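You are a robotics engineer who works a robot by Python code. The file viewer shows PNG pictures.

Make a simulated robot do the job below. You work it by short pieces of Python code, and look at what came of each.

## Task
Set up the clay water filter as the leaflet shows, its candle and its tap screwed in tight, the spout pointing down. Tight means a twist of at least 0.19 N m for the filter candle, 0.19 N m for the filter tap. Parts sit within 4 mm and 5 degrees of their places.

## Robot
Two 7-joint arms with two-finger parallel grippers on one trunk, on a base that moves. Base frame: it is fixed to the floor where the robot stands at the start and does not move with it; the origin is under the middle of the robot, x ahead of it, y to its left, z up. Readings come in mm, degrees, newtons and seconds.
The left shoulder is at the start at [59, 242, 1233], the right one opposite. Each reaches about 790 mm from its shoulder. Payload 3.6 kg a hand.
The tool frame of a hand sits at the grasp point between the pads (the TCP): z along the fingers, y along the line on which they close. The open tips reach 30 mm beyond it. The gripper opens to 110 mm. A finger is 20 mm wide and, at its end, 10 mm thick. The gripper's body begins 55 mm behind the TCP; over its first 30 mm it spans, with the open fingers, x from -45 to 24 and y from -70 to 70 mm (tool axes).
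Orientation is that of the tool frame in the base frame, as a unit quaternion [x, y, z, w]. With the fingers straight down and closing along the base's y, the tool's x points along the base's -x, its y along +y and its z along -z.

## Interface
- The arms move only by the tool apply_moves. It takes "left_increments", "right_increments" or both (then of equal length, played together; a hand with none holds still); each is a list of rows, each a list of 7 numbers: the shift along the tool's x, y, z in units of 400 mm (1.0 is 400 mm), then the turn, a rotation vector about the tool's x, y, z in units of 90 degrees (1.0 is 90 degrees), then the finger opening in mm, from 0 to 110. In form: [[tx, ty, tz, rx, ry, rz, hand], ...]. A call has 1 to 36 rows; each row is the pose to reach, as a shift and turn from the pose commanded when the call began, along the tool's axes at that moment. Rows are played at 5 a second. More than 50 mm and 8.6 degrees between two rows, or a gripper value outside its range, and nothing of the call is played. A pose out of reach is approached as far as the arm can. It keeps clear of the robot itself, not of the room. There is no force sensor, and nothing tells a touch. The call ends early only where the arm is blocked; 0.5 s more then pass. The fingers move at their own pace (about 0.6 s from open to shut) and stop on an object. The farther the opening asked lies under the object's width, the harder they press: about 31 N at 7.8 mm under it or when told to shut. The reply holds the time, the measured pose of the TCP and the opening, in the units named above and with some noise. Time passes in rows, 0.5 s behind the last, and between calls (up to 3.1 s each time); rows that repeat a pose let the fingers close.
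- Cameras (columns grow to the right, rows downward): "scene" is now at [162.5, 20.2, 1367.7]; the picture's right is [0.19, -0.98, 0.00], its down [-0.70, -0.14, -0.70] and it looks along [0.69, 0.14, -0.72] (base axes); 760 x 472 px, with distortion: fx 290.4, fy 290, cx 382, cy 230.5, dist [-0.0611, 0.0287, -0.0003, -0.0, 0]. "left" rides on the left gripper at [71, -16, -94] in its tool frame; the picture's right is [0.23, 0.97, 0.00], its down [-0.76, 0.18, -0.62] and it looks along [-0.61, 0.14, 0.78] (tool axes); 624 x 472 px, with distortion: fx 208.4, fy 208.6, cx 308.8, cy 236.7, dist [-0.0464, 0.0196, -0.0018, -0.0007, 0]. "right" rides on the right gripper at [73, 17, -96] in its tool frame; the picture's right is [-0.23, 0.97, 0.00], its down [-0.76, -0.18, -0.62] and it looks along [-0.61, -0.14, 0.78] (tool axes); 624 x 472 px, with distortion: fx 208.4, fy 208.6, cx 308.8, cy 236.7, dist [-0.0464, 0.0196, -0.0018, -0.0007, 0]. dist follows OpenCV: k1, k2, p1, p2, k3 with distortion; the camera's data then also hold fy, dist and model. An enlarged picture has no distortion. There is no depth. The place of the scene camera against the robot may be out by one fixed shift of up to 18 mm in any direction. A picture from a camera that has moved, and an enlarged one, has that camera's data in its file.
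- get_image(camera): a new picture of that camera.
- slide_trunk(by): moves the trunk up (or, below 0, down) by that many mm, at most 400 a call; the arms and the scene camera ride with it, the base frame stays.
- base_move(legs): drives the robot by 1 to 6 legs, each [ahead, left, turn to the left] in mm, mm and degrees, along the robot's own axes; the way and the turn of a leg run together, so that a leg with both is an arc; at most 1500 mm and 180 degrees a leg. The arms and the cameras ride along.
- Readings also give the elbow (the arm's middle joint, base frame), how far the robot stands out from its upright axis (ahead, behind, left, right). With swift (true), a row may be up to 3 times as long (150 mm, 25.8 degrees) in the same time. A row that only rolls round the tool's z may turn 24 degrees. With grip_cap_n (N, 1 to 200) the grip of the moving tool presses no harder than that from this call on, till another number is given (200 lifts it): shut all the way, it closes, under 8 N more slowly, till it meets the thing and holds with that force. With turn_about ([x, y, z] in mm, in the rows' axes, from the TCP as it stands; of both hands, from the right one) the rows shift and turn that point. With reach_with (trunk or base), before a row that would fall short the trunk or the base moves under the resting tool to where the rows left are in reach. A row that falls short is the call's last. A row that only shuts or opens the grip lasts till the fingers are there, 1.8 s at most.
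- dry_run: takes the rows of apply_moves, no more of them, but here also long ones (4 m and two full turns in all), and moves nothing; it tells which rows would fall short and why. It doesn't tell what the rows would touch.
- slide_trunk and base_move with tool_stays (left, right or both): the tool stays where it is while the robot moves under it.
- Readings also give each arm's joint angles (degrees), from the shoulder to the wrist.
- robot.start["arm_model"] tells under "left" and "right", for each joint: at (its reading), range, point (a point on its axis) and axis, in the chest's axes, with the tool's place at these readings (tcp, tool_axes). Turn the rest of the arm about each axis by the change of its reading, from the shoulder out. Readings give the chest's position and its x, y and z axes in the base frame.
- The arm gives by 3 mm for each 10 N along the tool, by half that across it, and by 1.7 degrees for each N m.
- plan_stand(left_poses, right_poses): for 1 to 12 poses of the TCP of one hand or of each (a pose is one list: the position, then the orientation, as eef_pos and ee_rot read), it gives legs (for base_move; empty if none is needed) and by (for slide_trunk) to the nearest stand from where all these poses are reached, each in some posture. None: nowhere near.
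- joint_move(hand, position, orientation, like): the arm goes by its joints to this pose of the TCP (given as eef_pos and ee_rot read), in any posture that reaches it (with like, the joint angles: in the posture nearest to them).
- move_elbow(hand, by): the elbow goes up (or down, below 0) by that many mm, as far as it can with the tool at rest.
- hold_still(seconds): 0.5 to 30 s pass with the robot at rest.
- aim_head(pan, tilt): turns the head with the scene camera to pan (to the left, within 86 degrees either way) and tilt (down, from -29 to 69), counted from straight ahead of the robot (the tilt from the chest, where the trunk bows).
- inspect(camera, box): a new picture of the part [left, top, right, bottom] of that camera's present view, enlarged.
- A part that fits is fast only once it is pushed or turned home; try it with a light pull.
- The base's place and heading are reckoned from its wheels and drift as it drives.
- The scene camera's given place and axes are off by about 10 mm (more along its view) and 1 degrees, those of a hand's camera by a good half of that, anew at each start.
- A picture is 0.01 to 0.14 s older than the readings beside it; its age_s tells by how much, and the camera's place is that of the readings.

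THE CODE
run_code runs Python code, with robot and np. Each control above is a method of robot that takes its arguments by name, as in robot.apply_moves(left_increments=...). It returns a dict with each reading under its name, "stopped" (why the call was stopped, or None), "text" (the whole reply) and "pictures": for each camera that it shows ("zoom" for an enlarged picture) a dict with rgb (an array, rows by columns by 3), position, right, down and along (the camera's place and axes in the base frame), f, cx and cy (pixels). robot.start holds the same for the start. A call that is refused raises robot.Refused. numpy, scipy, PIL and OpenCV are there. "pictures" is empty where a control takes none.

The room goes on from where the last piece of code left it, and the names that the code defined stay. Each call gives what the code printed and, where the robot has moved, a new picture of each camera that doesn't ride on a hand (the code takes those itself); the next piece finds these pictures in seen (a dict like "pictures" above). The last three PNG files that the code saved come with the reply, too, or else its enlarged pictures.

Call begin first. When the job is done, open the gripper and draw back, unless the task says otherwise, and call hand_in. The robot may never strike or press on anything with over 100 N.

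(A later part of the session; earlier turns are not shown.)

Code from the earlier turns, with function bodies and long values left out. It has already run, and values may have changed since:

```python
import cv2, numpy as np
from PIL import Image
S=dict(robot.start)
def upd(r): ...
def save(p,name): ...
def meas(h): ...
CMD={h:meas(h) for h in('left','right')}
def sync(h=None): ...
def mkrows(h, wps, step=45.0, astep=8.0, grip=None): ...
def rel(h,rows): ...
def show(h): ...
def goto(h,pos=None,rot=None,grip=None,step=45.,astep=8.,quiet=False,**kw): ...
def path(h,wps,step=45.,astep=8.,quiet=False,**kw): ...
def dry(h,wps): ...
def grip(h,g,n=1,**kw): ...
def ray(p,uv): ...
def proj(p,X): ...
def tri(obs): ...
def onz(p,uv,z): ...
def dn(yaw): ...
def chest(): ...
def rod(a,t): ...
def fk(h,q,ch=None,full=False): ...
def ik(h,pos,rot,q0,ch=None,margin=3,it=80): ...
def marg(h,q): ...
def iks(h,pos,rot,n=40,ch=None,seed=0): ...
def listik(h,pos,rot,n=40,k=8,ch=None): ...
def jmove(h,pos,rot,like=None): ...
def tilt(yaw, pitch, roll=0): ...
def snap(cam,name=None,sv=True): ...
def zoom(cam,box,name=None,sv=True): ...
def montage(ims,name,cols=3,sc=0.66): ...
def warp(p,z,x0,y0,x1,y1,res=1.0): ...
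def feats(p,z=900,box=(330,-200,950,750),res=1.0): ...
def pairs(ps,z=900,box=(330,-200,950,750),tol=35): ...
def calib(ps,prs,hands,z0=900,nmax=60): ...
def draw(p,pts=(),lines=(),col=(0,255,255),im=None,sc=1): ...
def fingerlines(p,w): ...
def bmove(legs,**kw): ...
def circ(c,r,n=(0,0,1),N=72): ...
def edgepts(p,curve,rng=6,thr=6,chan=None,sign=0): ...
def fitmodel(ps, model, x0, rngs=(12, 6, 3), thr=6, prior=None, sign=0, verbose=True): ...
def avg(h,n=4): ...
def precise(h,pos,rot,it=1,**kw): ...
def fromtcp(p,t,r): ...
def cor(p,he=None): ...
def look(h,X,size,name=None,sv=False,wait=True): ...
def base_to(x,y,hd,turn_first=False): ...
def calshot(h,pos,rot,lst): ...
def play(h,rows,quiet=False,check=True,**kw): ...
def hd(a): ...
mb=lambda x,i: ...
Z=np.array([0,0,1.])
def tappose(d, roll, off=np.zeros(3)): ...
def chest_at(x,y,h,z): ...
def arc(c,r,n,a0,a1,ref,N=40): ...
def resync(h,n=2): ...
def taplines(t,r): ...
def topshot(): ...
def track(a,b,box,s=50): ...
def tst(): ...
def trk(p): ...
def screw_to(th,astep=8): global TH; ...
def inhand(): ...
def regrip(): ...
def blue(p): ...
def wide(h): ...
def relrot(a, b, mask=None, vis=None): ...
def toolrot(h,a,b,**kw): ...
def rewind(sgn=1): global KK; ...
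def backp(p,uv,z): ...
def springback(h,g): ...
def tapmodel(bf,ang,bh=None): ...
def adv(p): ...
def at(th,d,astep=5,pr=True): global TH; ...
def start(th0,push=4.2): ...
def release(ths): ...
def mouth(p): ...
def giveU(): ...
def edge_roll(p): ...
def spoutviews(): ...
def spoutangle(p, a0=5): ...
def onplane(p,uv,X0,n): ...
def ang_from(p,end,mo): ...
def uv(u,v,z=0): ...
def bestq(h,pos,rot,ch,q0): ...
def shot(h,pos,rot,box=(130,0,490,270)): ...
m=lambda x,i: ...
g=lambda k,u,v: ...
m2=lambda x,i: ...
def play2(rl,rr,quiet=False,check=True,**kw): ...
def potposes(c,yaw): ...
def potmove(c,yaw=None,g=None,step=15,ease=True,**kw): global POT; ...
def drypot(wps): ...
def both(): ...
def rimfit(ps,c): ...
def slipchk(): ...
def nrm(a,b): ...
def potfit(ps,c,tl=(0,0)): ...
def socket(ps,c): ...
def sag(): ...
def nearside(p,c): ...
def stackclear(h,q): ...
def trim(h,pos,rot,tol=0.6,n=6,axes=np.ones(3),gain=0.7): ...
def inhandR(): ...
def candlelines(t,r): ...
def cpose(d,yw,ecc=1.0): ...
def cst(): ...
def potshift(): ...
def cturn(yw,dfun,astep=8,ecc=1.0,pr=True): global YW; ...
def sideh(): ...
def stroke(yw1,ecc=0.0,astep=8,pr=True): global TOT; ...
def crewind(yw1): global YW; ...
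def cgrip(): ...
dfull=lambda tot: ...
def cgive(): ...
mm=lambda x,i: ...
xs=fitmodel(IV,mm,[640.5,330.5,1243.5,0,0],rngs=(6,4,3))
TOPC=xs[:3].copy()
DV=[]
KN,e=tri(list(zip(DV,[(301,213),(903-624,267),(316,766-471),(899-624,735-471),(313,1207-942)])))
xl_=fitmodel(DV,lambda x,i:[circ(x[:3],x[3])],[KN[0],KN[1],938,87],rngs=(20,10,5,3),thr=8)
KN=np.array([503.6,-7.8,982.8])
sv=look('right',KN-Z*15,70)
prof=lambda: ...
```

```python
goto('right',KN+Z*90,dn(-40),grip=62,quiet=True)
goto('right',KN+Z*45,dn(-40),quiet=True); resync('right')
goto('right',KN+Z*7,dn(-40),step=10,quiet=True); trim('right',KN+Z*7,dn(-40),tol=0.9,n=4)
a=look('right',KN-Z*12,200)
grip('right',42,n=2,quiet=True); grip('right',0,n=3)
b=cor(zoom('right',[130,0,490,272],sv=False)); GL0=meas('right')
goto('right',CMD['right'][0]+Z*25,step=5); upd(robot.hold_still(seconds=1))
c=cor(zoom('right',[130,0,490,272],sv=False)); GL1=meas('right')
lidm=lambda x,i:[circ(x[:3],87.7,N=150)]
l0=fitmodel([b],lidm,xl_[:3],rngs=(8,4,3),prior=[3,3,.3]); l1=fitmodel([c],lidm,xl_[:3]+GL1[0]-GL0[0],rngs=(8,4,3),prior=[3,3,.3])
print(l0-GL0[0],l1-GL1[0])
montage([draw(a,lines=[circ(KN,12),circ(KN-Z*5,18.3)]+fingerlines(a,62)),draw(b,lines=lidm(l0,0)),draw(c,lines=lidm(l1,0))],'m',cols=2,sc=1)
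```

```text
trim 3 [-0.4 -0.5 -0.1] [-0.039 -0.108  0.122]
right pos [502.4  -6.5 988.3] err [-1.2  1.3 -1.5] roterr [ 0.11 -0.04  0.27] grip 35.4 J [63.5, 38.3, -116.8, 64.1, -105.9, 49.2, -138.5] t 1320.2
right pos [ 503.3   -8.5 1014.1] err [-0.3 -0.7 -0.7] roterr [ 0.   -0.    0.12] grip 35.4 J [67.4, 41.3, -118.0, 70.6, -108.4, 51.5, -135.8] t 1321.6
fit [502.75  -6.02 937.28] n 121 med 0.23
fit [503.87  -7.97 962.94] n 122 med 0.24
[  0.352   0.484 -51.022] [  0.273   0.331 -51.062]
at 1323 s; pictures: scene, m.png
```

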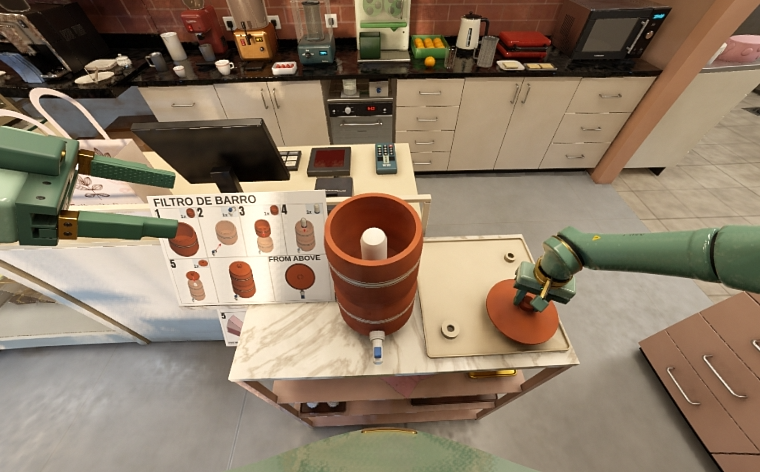

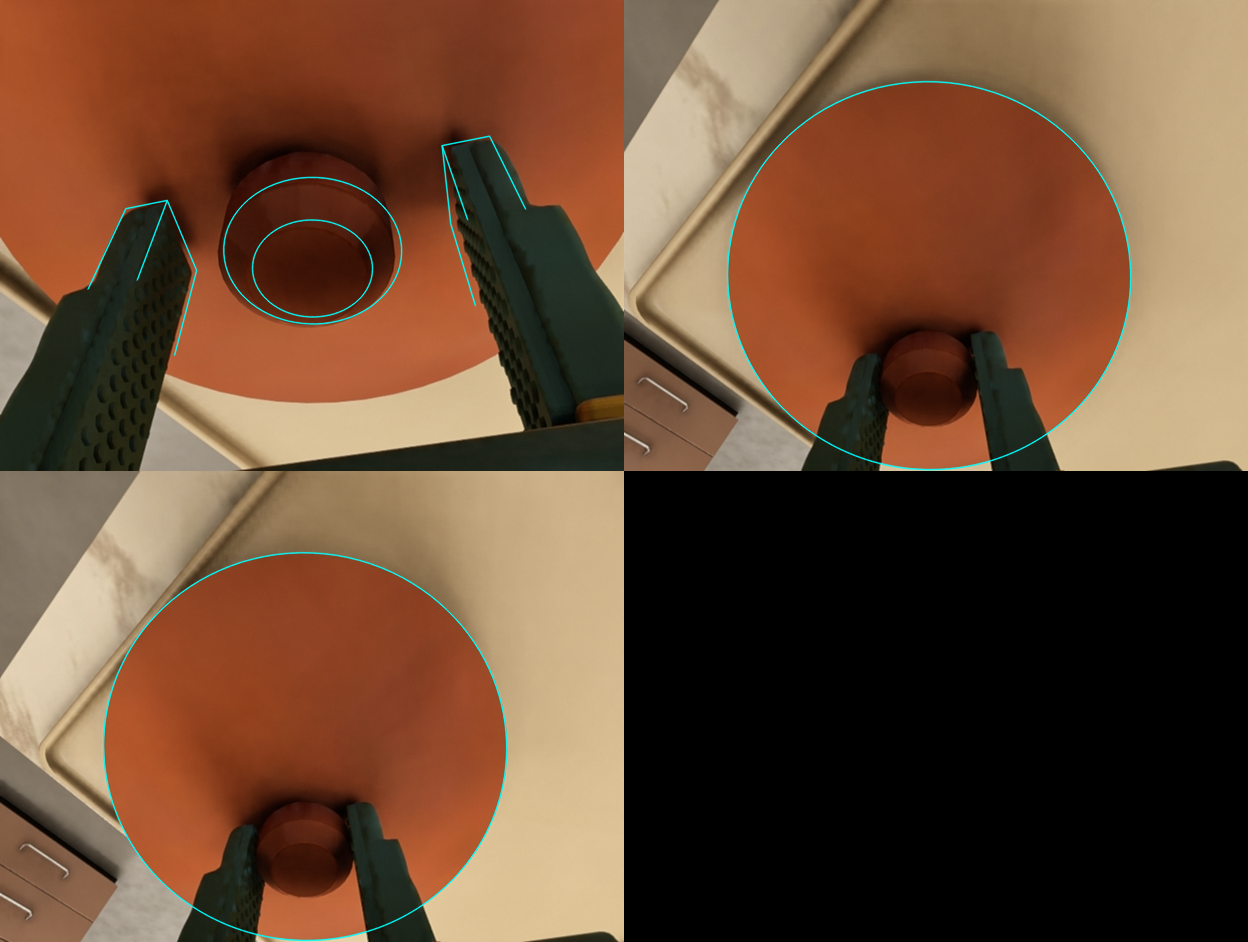

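```python
goto('left',[650,560,1370],tilt(-90,74),quiet=True)
goto('right',[KN[0],KN[1],1360],dn(-40),step=25)
LXY=TOPC[:2]-[0.3,0.4]
goto('right',[*LXY,1360],dn(-40),step=25)
goto('right',[*LXY,1323],dn(-40),step=8,quiet=True); trim('right',np.r_[LXY,1323],dn(-40),tol=0.9,n=4)
c=cor(zoom('right',[130,0,490,272],sv=False)); t=meas('right')[0]; l2=fitmodel([c],lidm,t+[.3,.4,-51],rngs=(8,4,3),prior=[3,3,.3]); print(l2-t,l2-TOPC)
s=look('left',[TOPC[0],TOPC[1],1250],170)
Image.fromarray(draw(s,lines=[circ(TOPC,87.4),circ(l2,87.7)])).save('m.png')
z=zoom('scene',[300,150,450,290],'z')
```

```text
right pos [ 504.2   -7.9 1360.5] err [ 0.6 -0.1  0.5] roterr [-0.    0.    0.12] grip 35.4 J [116.6, 59.4, -119.3, 103.7, -108.3, 97.4, -147.7] t 1327.3
right pos [ 638.7  327.8 1360.2] err [-0.861 -2.073  0.2  ] roterr [ 0.   -0.    0.12] grip 35.4 J [104.2, 3.3, -105.2, 76.4, -101.7, 95.7, -117.3] t 1330.8
trim 3 [0.039 0.927 2.1  ] [ 0.176 -0.186  0.122]
fit [ 641.51  329.82 1270.51] n 119 med 0.25
[  0.606   0.621 -51.09 ] [ 1.645 -0.452 27.055]
at 1337 s; pictures: scene, m.png, z.png
```

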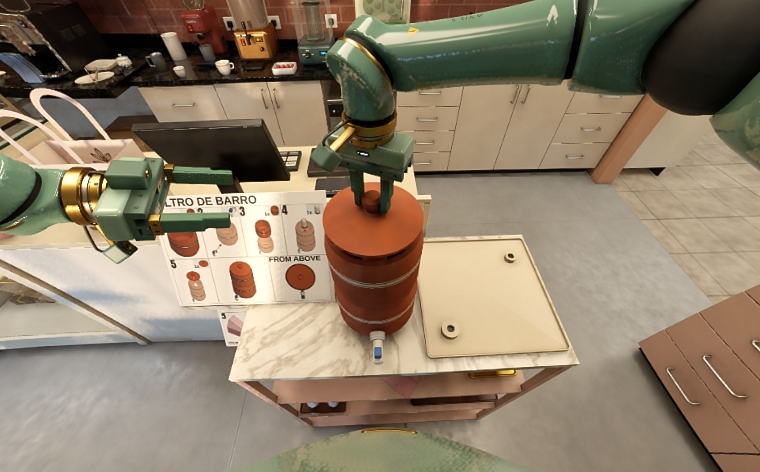

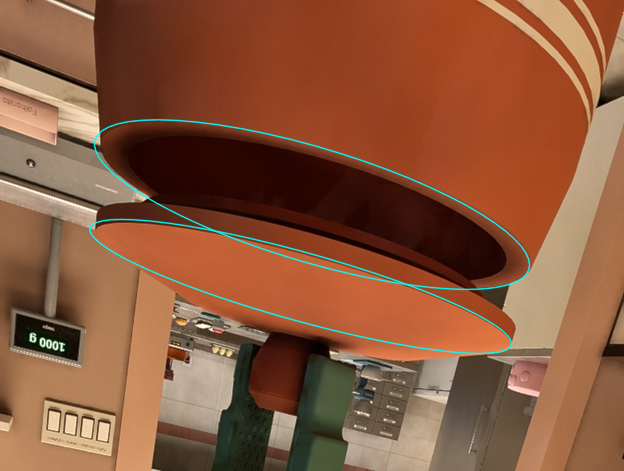

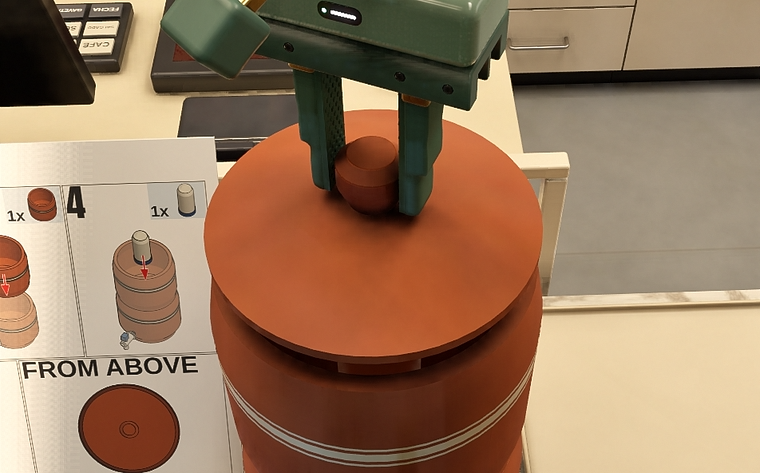

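```python
for z in(1314,1309,1305,1302,1299.5):
    goto('right',[LXY[0]-0.5,LXY[1],z],dn(-40),step=3,quiet=True); upd(robot.hold_still(seconds=0.5)); print(z,S['right_eef_pos'])
s=look('left',[TOPC[0],TOPC[1],1250],170)
Image.fromarray(draw(s,lines=[circ(TOPC,87.4)])).save('m.png')
z=zoom('scene',[300,150,450,290],'z')
```

```text
1314 [640.2, 331.1, 1313.2]
1309 [638.1, 330.3, 1308.3]
1305 [639.3, 330.5, 1303.7]
1302 [639.5, 330.8, 1301.8]
1299.5 [639.4, 330.8, 1301.4]
at 1344 s; pictures: scene, m.png, z.png
```

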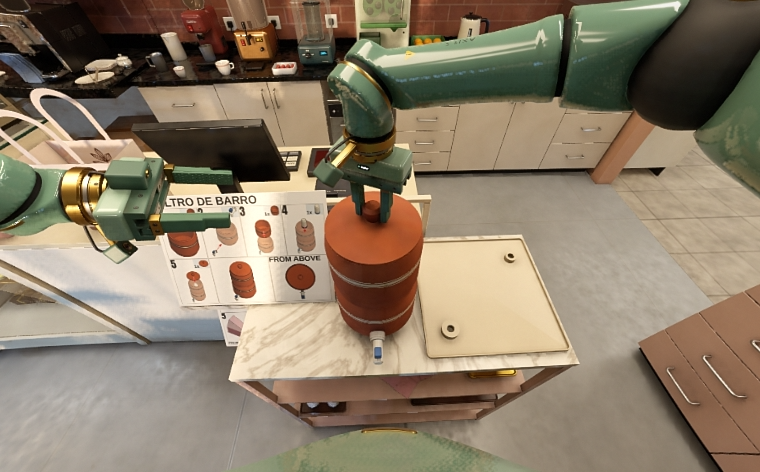

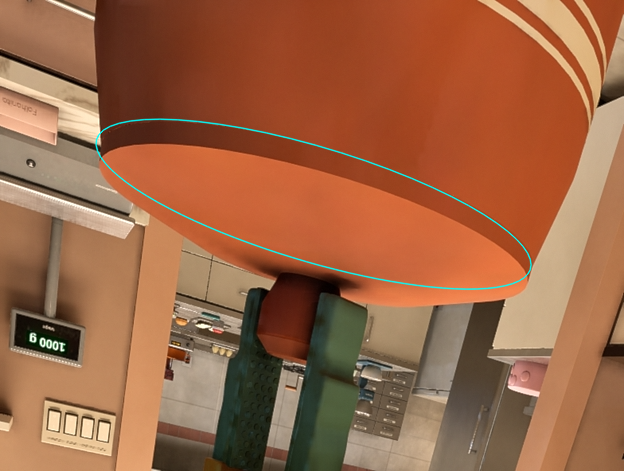

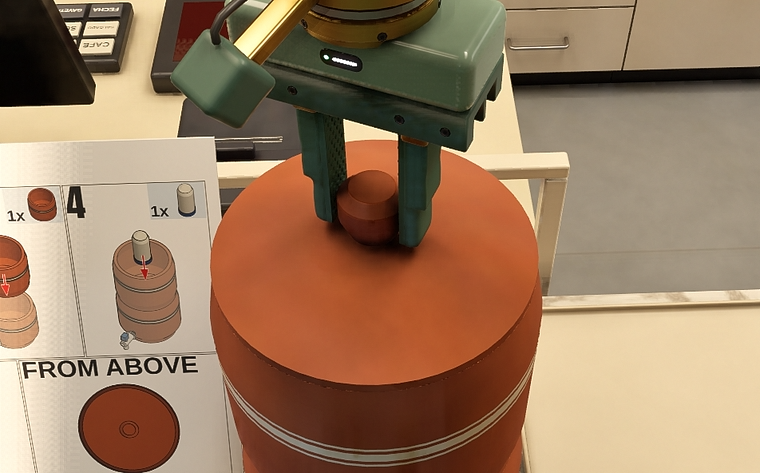

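```python
grip('right',64,n=3,quiet=True)
goto('right',CMD['right'][0]+Z*90,step=20,quiet=True)
FV=[shot('right',p,dn(y),box=(150,10,470,252)) for p,y in [([660,330,1400],-20),([640,330,1390],-110)]]
lf=fitmodel(FV,lambda x,i:[circ(x[:3],87.7,nrm(*x[3:5]))],[*TOPC[:2],1250.5,0,0],rngs=(6,4,3),prior=[5,5,2,2,2]); print('lid - rim',lf[:3]-TOPC)
goto('right',[540,80,1390],dn(-20),grip=110)
goto('left',[560,600,1400],tilt(-70,45),grip=110)
goto('right',[450,150,1200],tilt(25,25)); f1=look('right',[640,331,1085],260)
montage([draw(p,lines=[circ(lf[:3],87.7)]) for p in FV]+[f1['rgb']],'m',cols=2,sc=1)
z=zoom('scene',[270,180,480,380],'z')
```

```text
fit [ 637.71  332.74 1247.89   -3.69    4.05] n 107 med 0.48
lid - rim [-2.147  2.469  4.436]
right pos [ 539.1   80.8 1388.9] err [-0.9  0.8 -1.1] roterr [-0.02 -0.11 -0.04] grip 110.0 J [117.0, 46.3, -115.4, 104.0, -102.8, 96.6, -154.9] t 1353.8
DRY: left hand would fall short: row 5 (row 5: joint 4 at its end (1 is at the shoulder); short by 13.0 mm and 4.0 degrees; the last pose is in reach with the trunk moved by -100.0 mm; with reach_with the robot looks for a place from which the rows are in reach)
Traceback (most recent call last):
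  File "code111", line 7, in <module>
    goto('left',[560,600,1400],tilt(-70,45),grip=110)
    ~~~~^^^^^^^^^^^^^^^^^^^^^^^^^^^^^^^^^^^^^^^^^^^^^
  File "code3", line 44, in goto
    return play(h,mkrows(h,[(pos,rot)],step,astep,grip),quiet,**kw)
  File "code32", line 10, in play
    if 'fall short' in t: print('DRY:',t); raise RuntimeError('dry')
                                           ^^^^^^^^^^^^^^^^^^^^^^^^^
RuntimeError: dry
at 1354 s; pictures: scene, 2828_zoom.png, 2832_zoom.png
```

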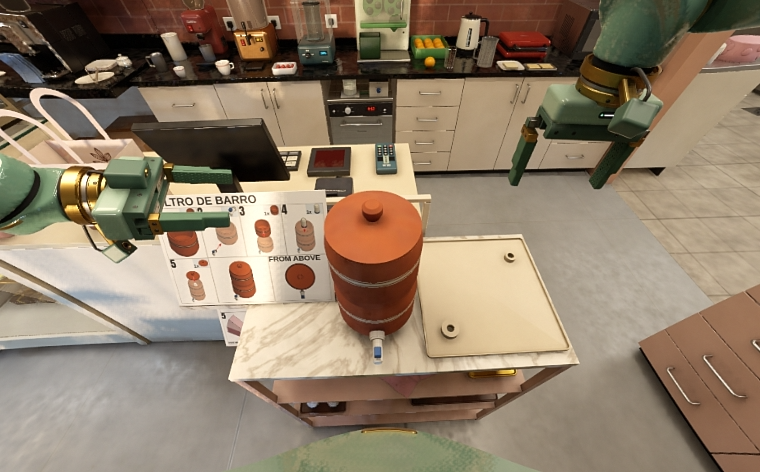

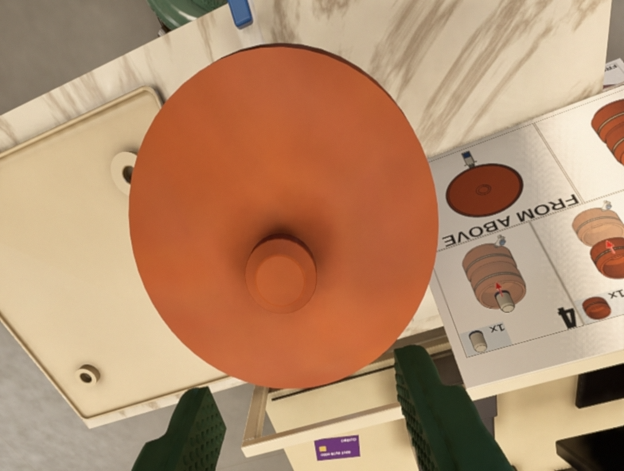

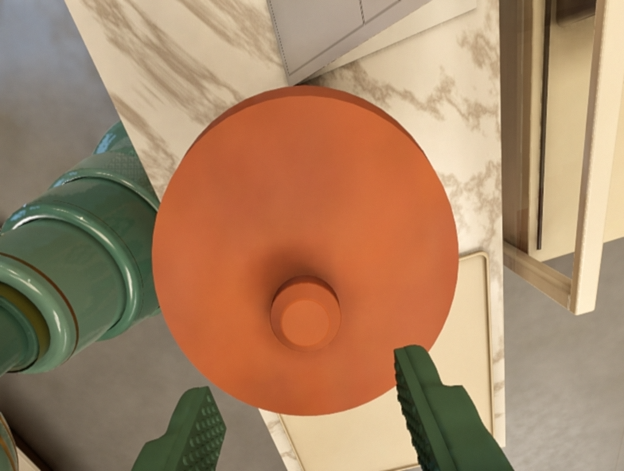

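```python
s=look('left',[TOPC[0],TOPC[1],1250],170)
kt,e=tri([(FV[0],(281,279)),(FV[1],(306,321))]); print('knob top',kt-TOPC,e)
lc=np.r_[TOPC[:2],1250.3]
goto('right',[480,100,1230],tilt(10,15)); f1=look('right',[640,331,1085],300)
montage([draw(p,lines=[circ(lc,87.7)]) for p in FV+[s]]+[draw(f1,lines=[circ([*TOPC[:2],1088.6],89)])],'m',cols=2,sc=1)
z=zoom('scene',[290,250,460,370],'z')
```

```text
knob top [ 0.44  -0.978 44.56 ] [1.6, 1.6]
right pos [ 479.5   99.4 1226.8] err [-0.5 -0.6 -3.2] roterr [ 0.09  0.02 -0.15] grip 110.0 J [98.4, 58.8, -123.2, 125.9, -132.0, 64.9, -151.0] t 1355.7
at 1356 s; pictures: scene, m.png, z.png
```

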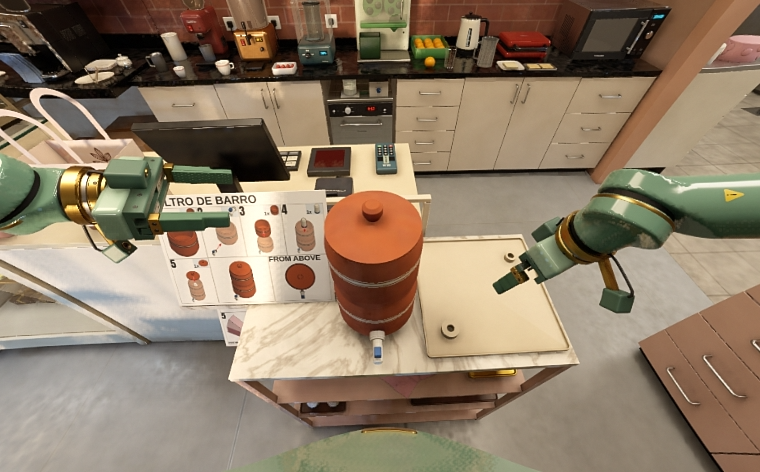

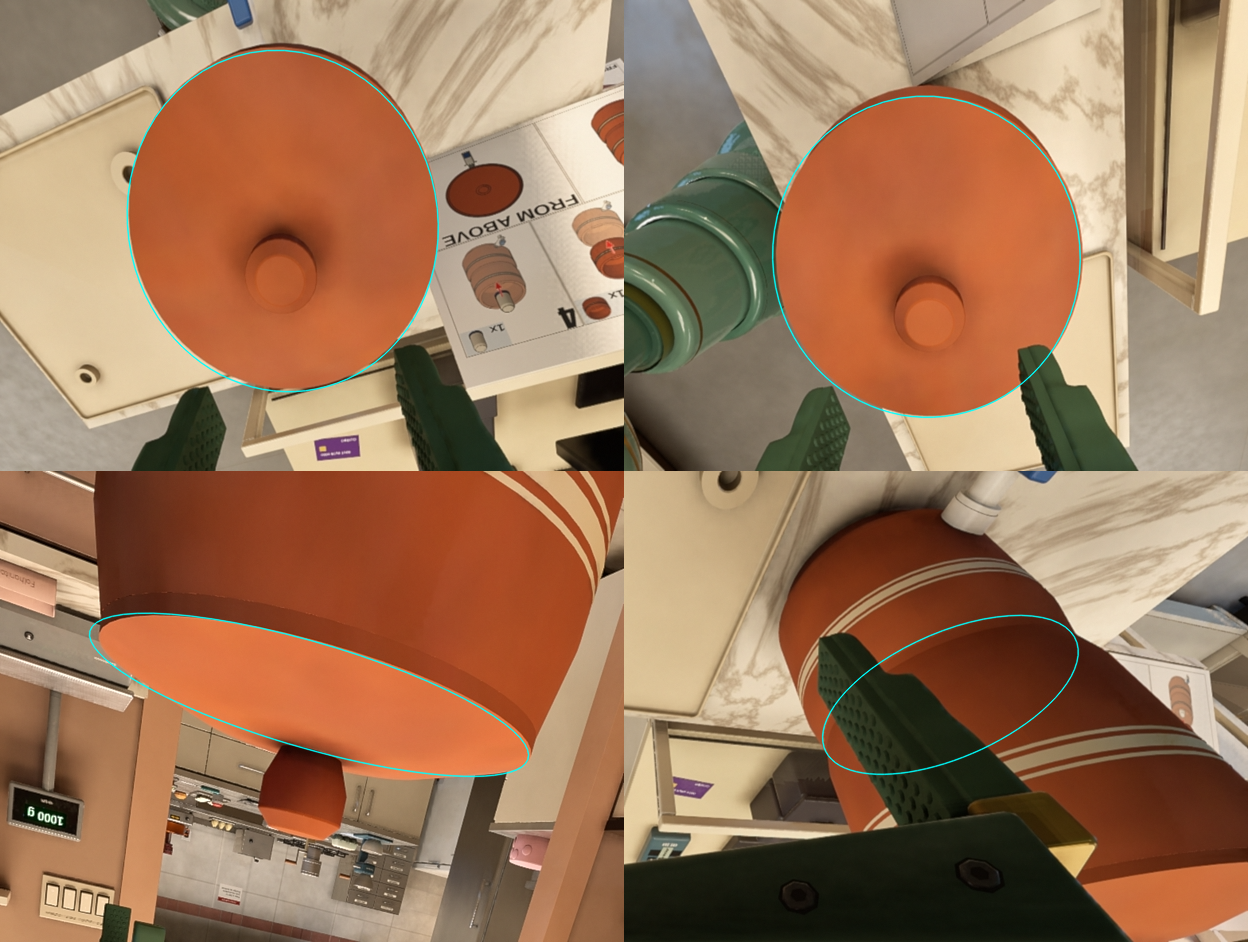

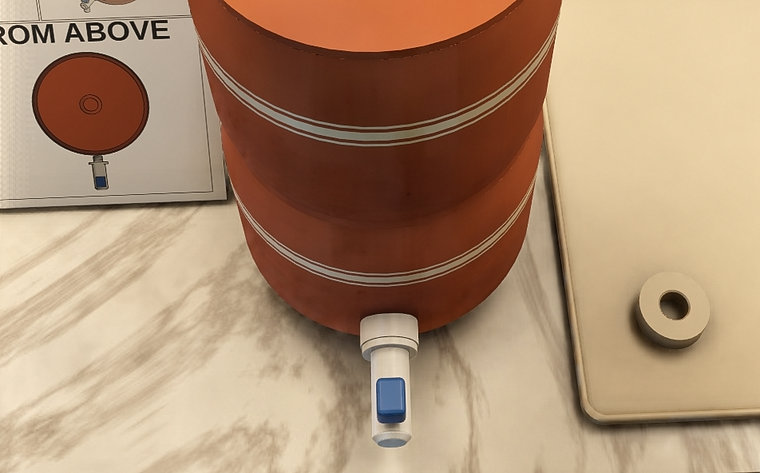

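```python
grip('left',110,n=2,quiet=True)
goto('right',[470,40,1300],dn(-15),quiet=True)
bmove([[-220,0,0]])
upd(robot.aim_head(pan=0,tilt=38)); upd(robot.hold_still(seconds=2))
s=snap('scene'); u=proj(s,[600,340,1080]); z=zoom('scene',[u[0]-150,u[1]-95,u[0]+150,u[1]+95],'z')
u=proj(s,[510,370,975]); z=zoom('scene',[u[0]-55,u[1]-45,u[0]+55,u[1]+25],'z2')
show('left');show('right')
```

```text
None [-5.4, 508.4, -18.1] [462.0, 328.0, 614.0, 577.0]
left pos [ 441.2  625.4 1368.3] err [ 2.1 -0.6 -1.3] roterr [-0.05  0.05  0.06] grip 110.0 J [30.5, 79.8, -43.6, 114.0, 163.5, -47.6, -71.1] t 1363.9
right pos [ 262.   107.3 1299. ] err [ 3.  -0.9 -0.4] roterr [ 0.02  0.11 -0.  ] grip 110.0 J [110.4, 61.0, -121.3, 116.9, -113.1, 87.7, -155.4] t 1363.9
at 1364 s; pictures: scene, z.png, z2.png
```

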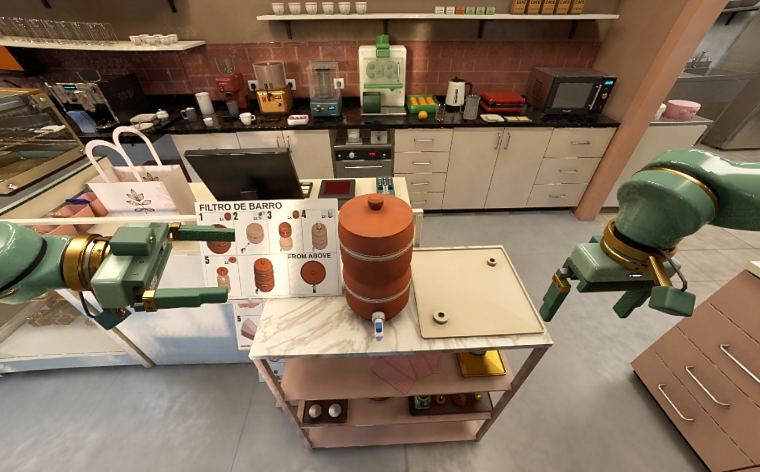

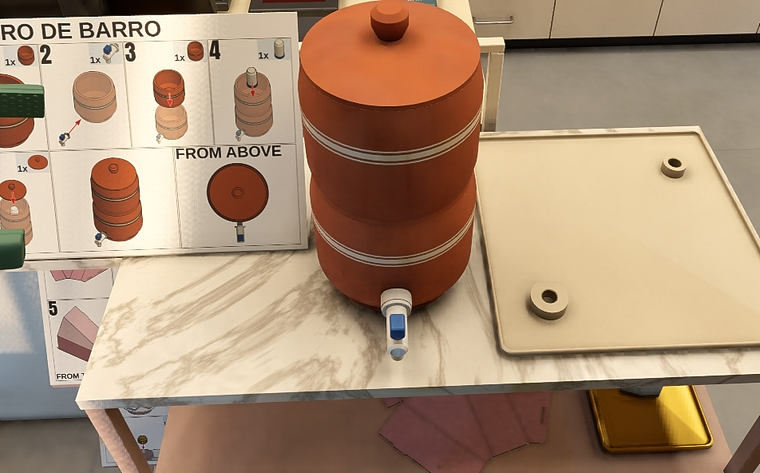

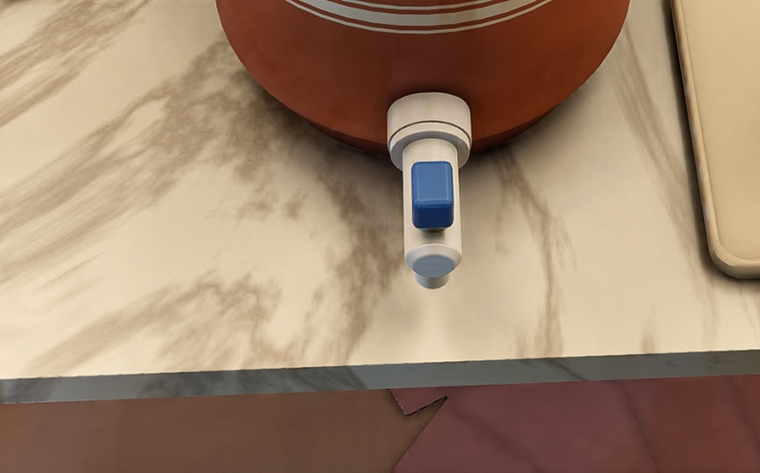

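Request:
hand_in()

```text
Handed in.
```

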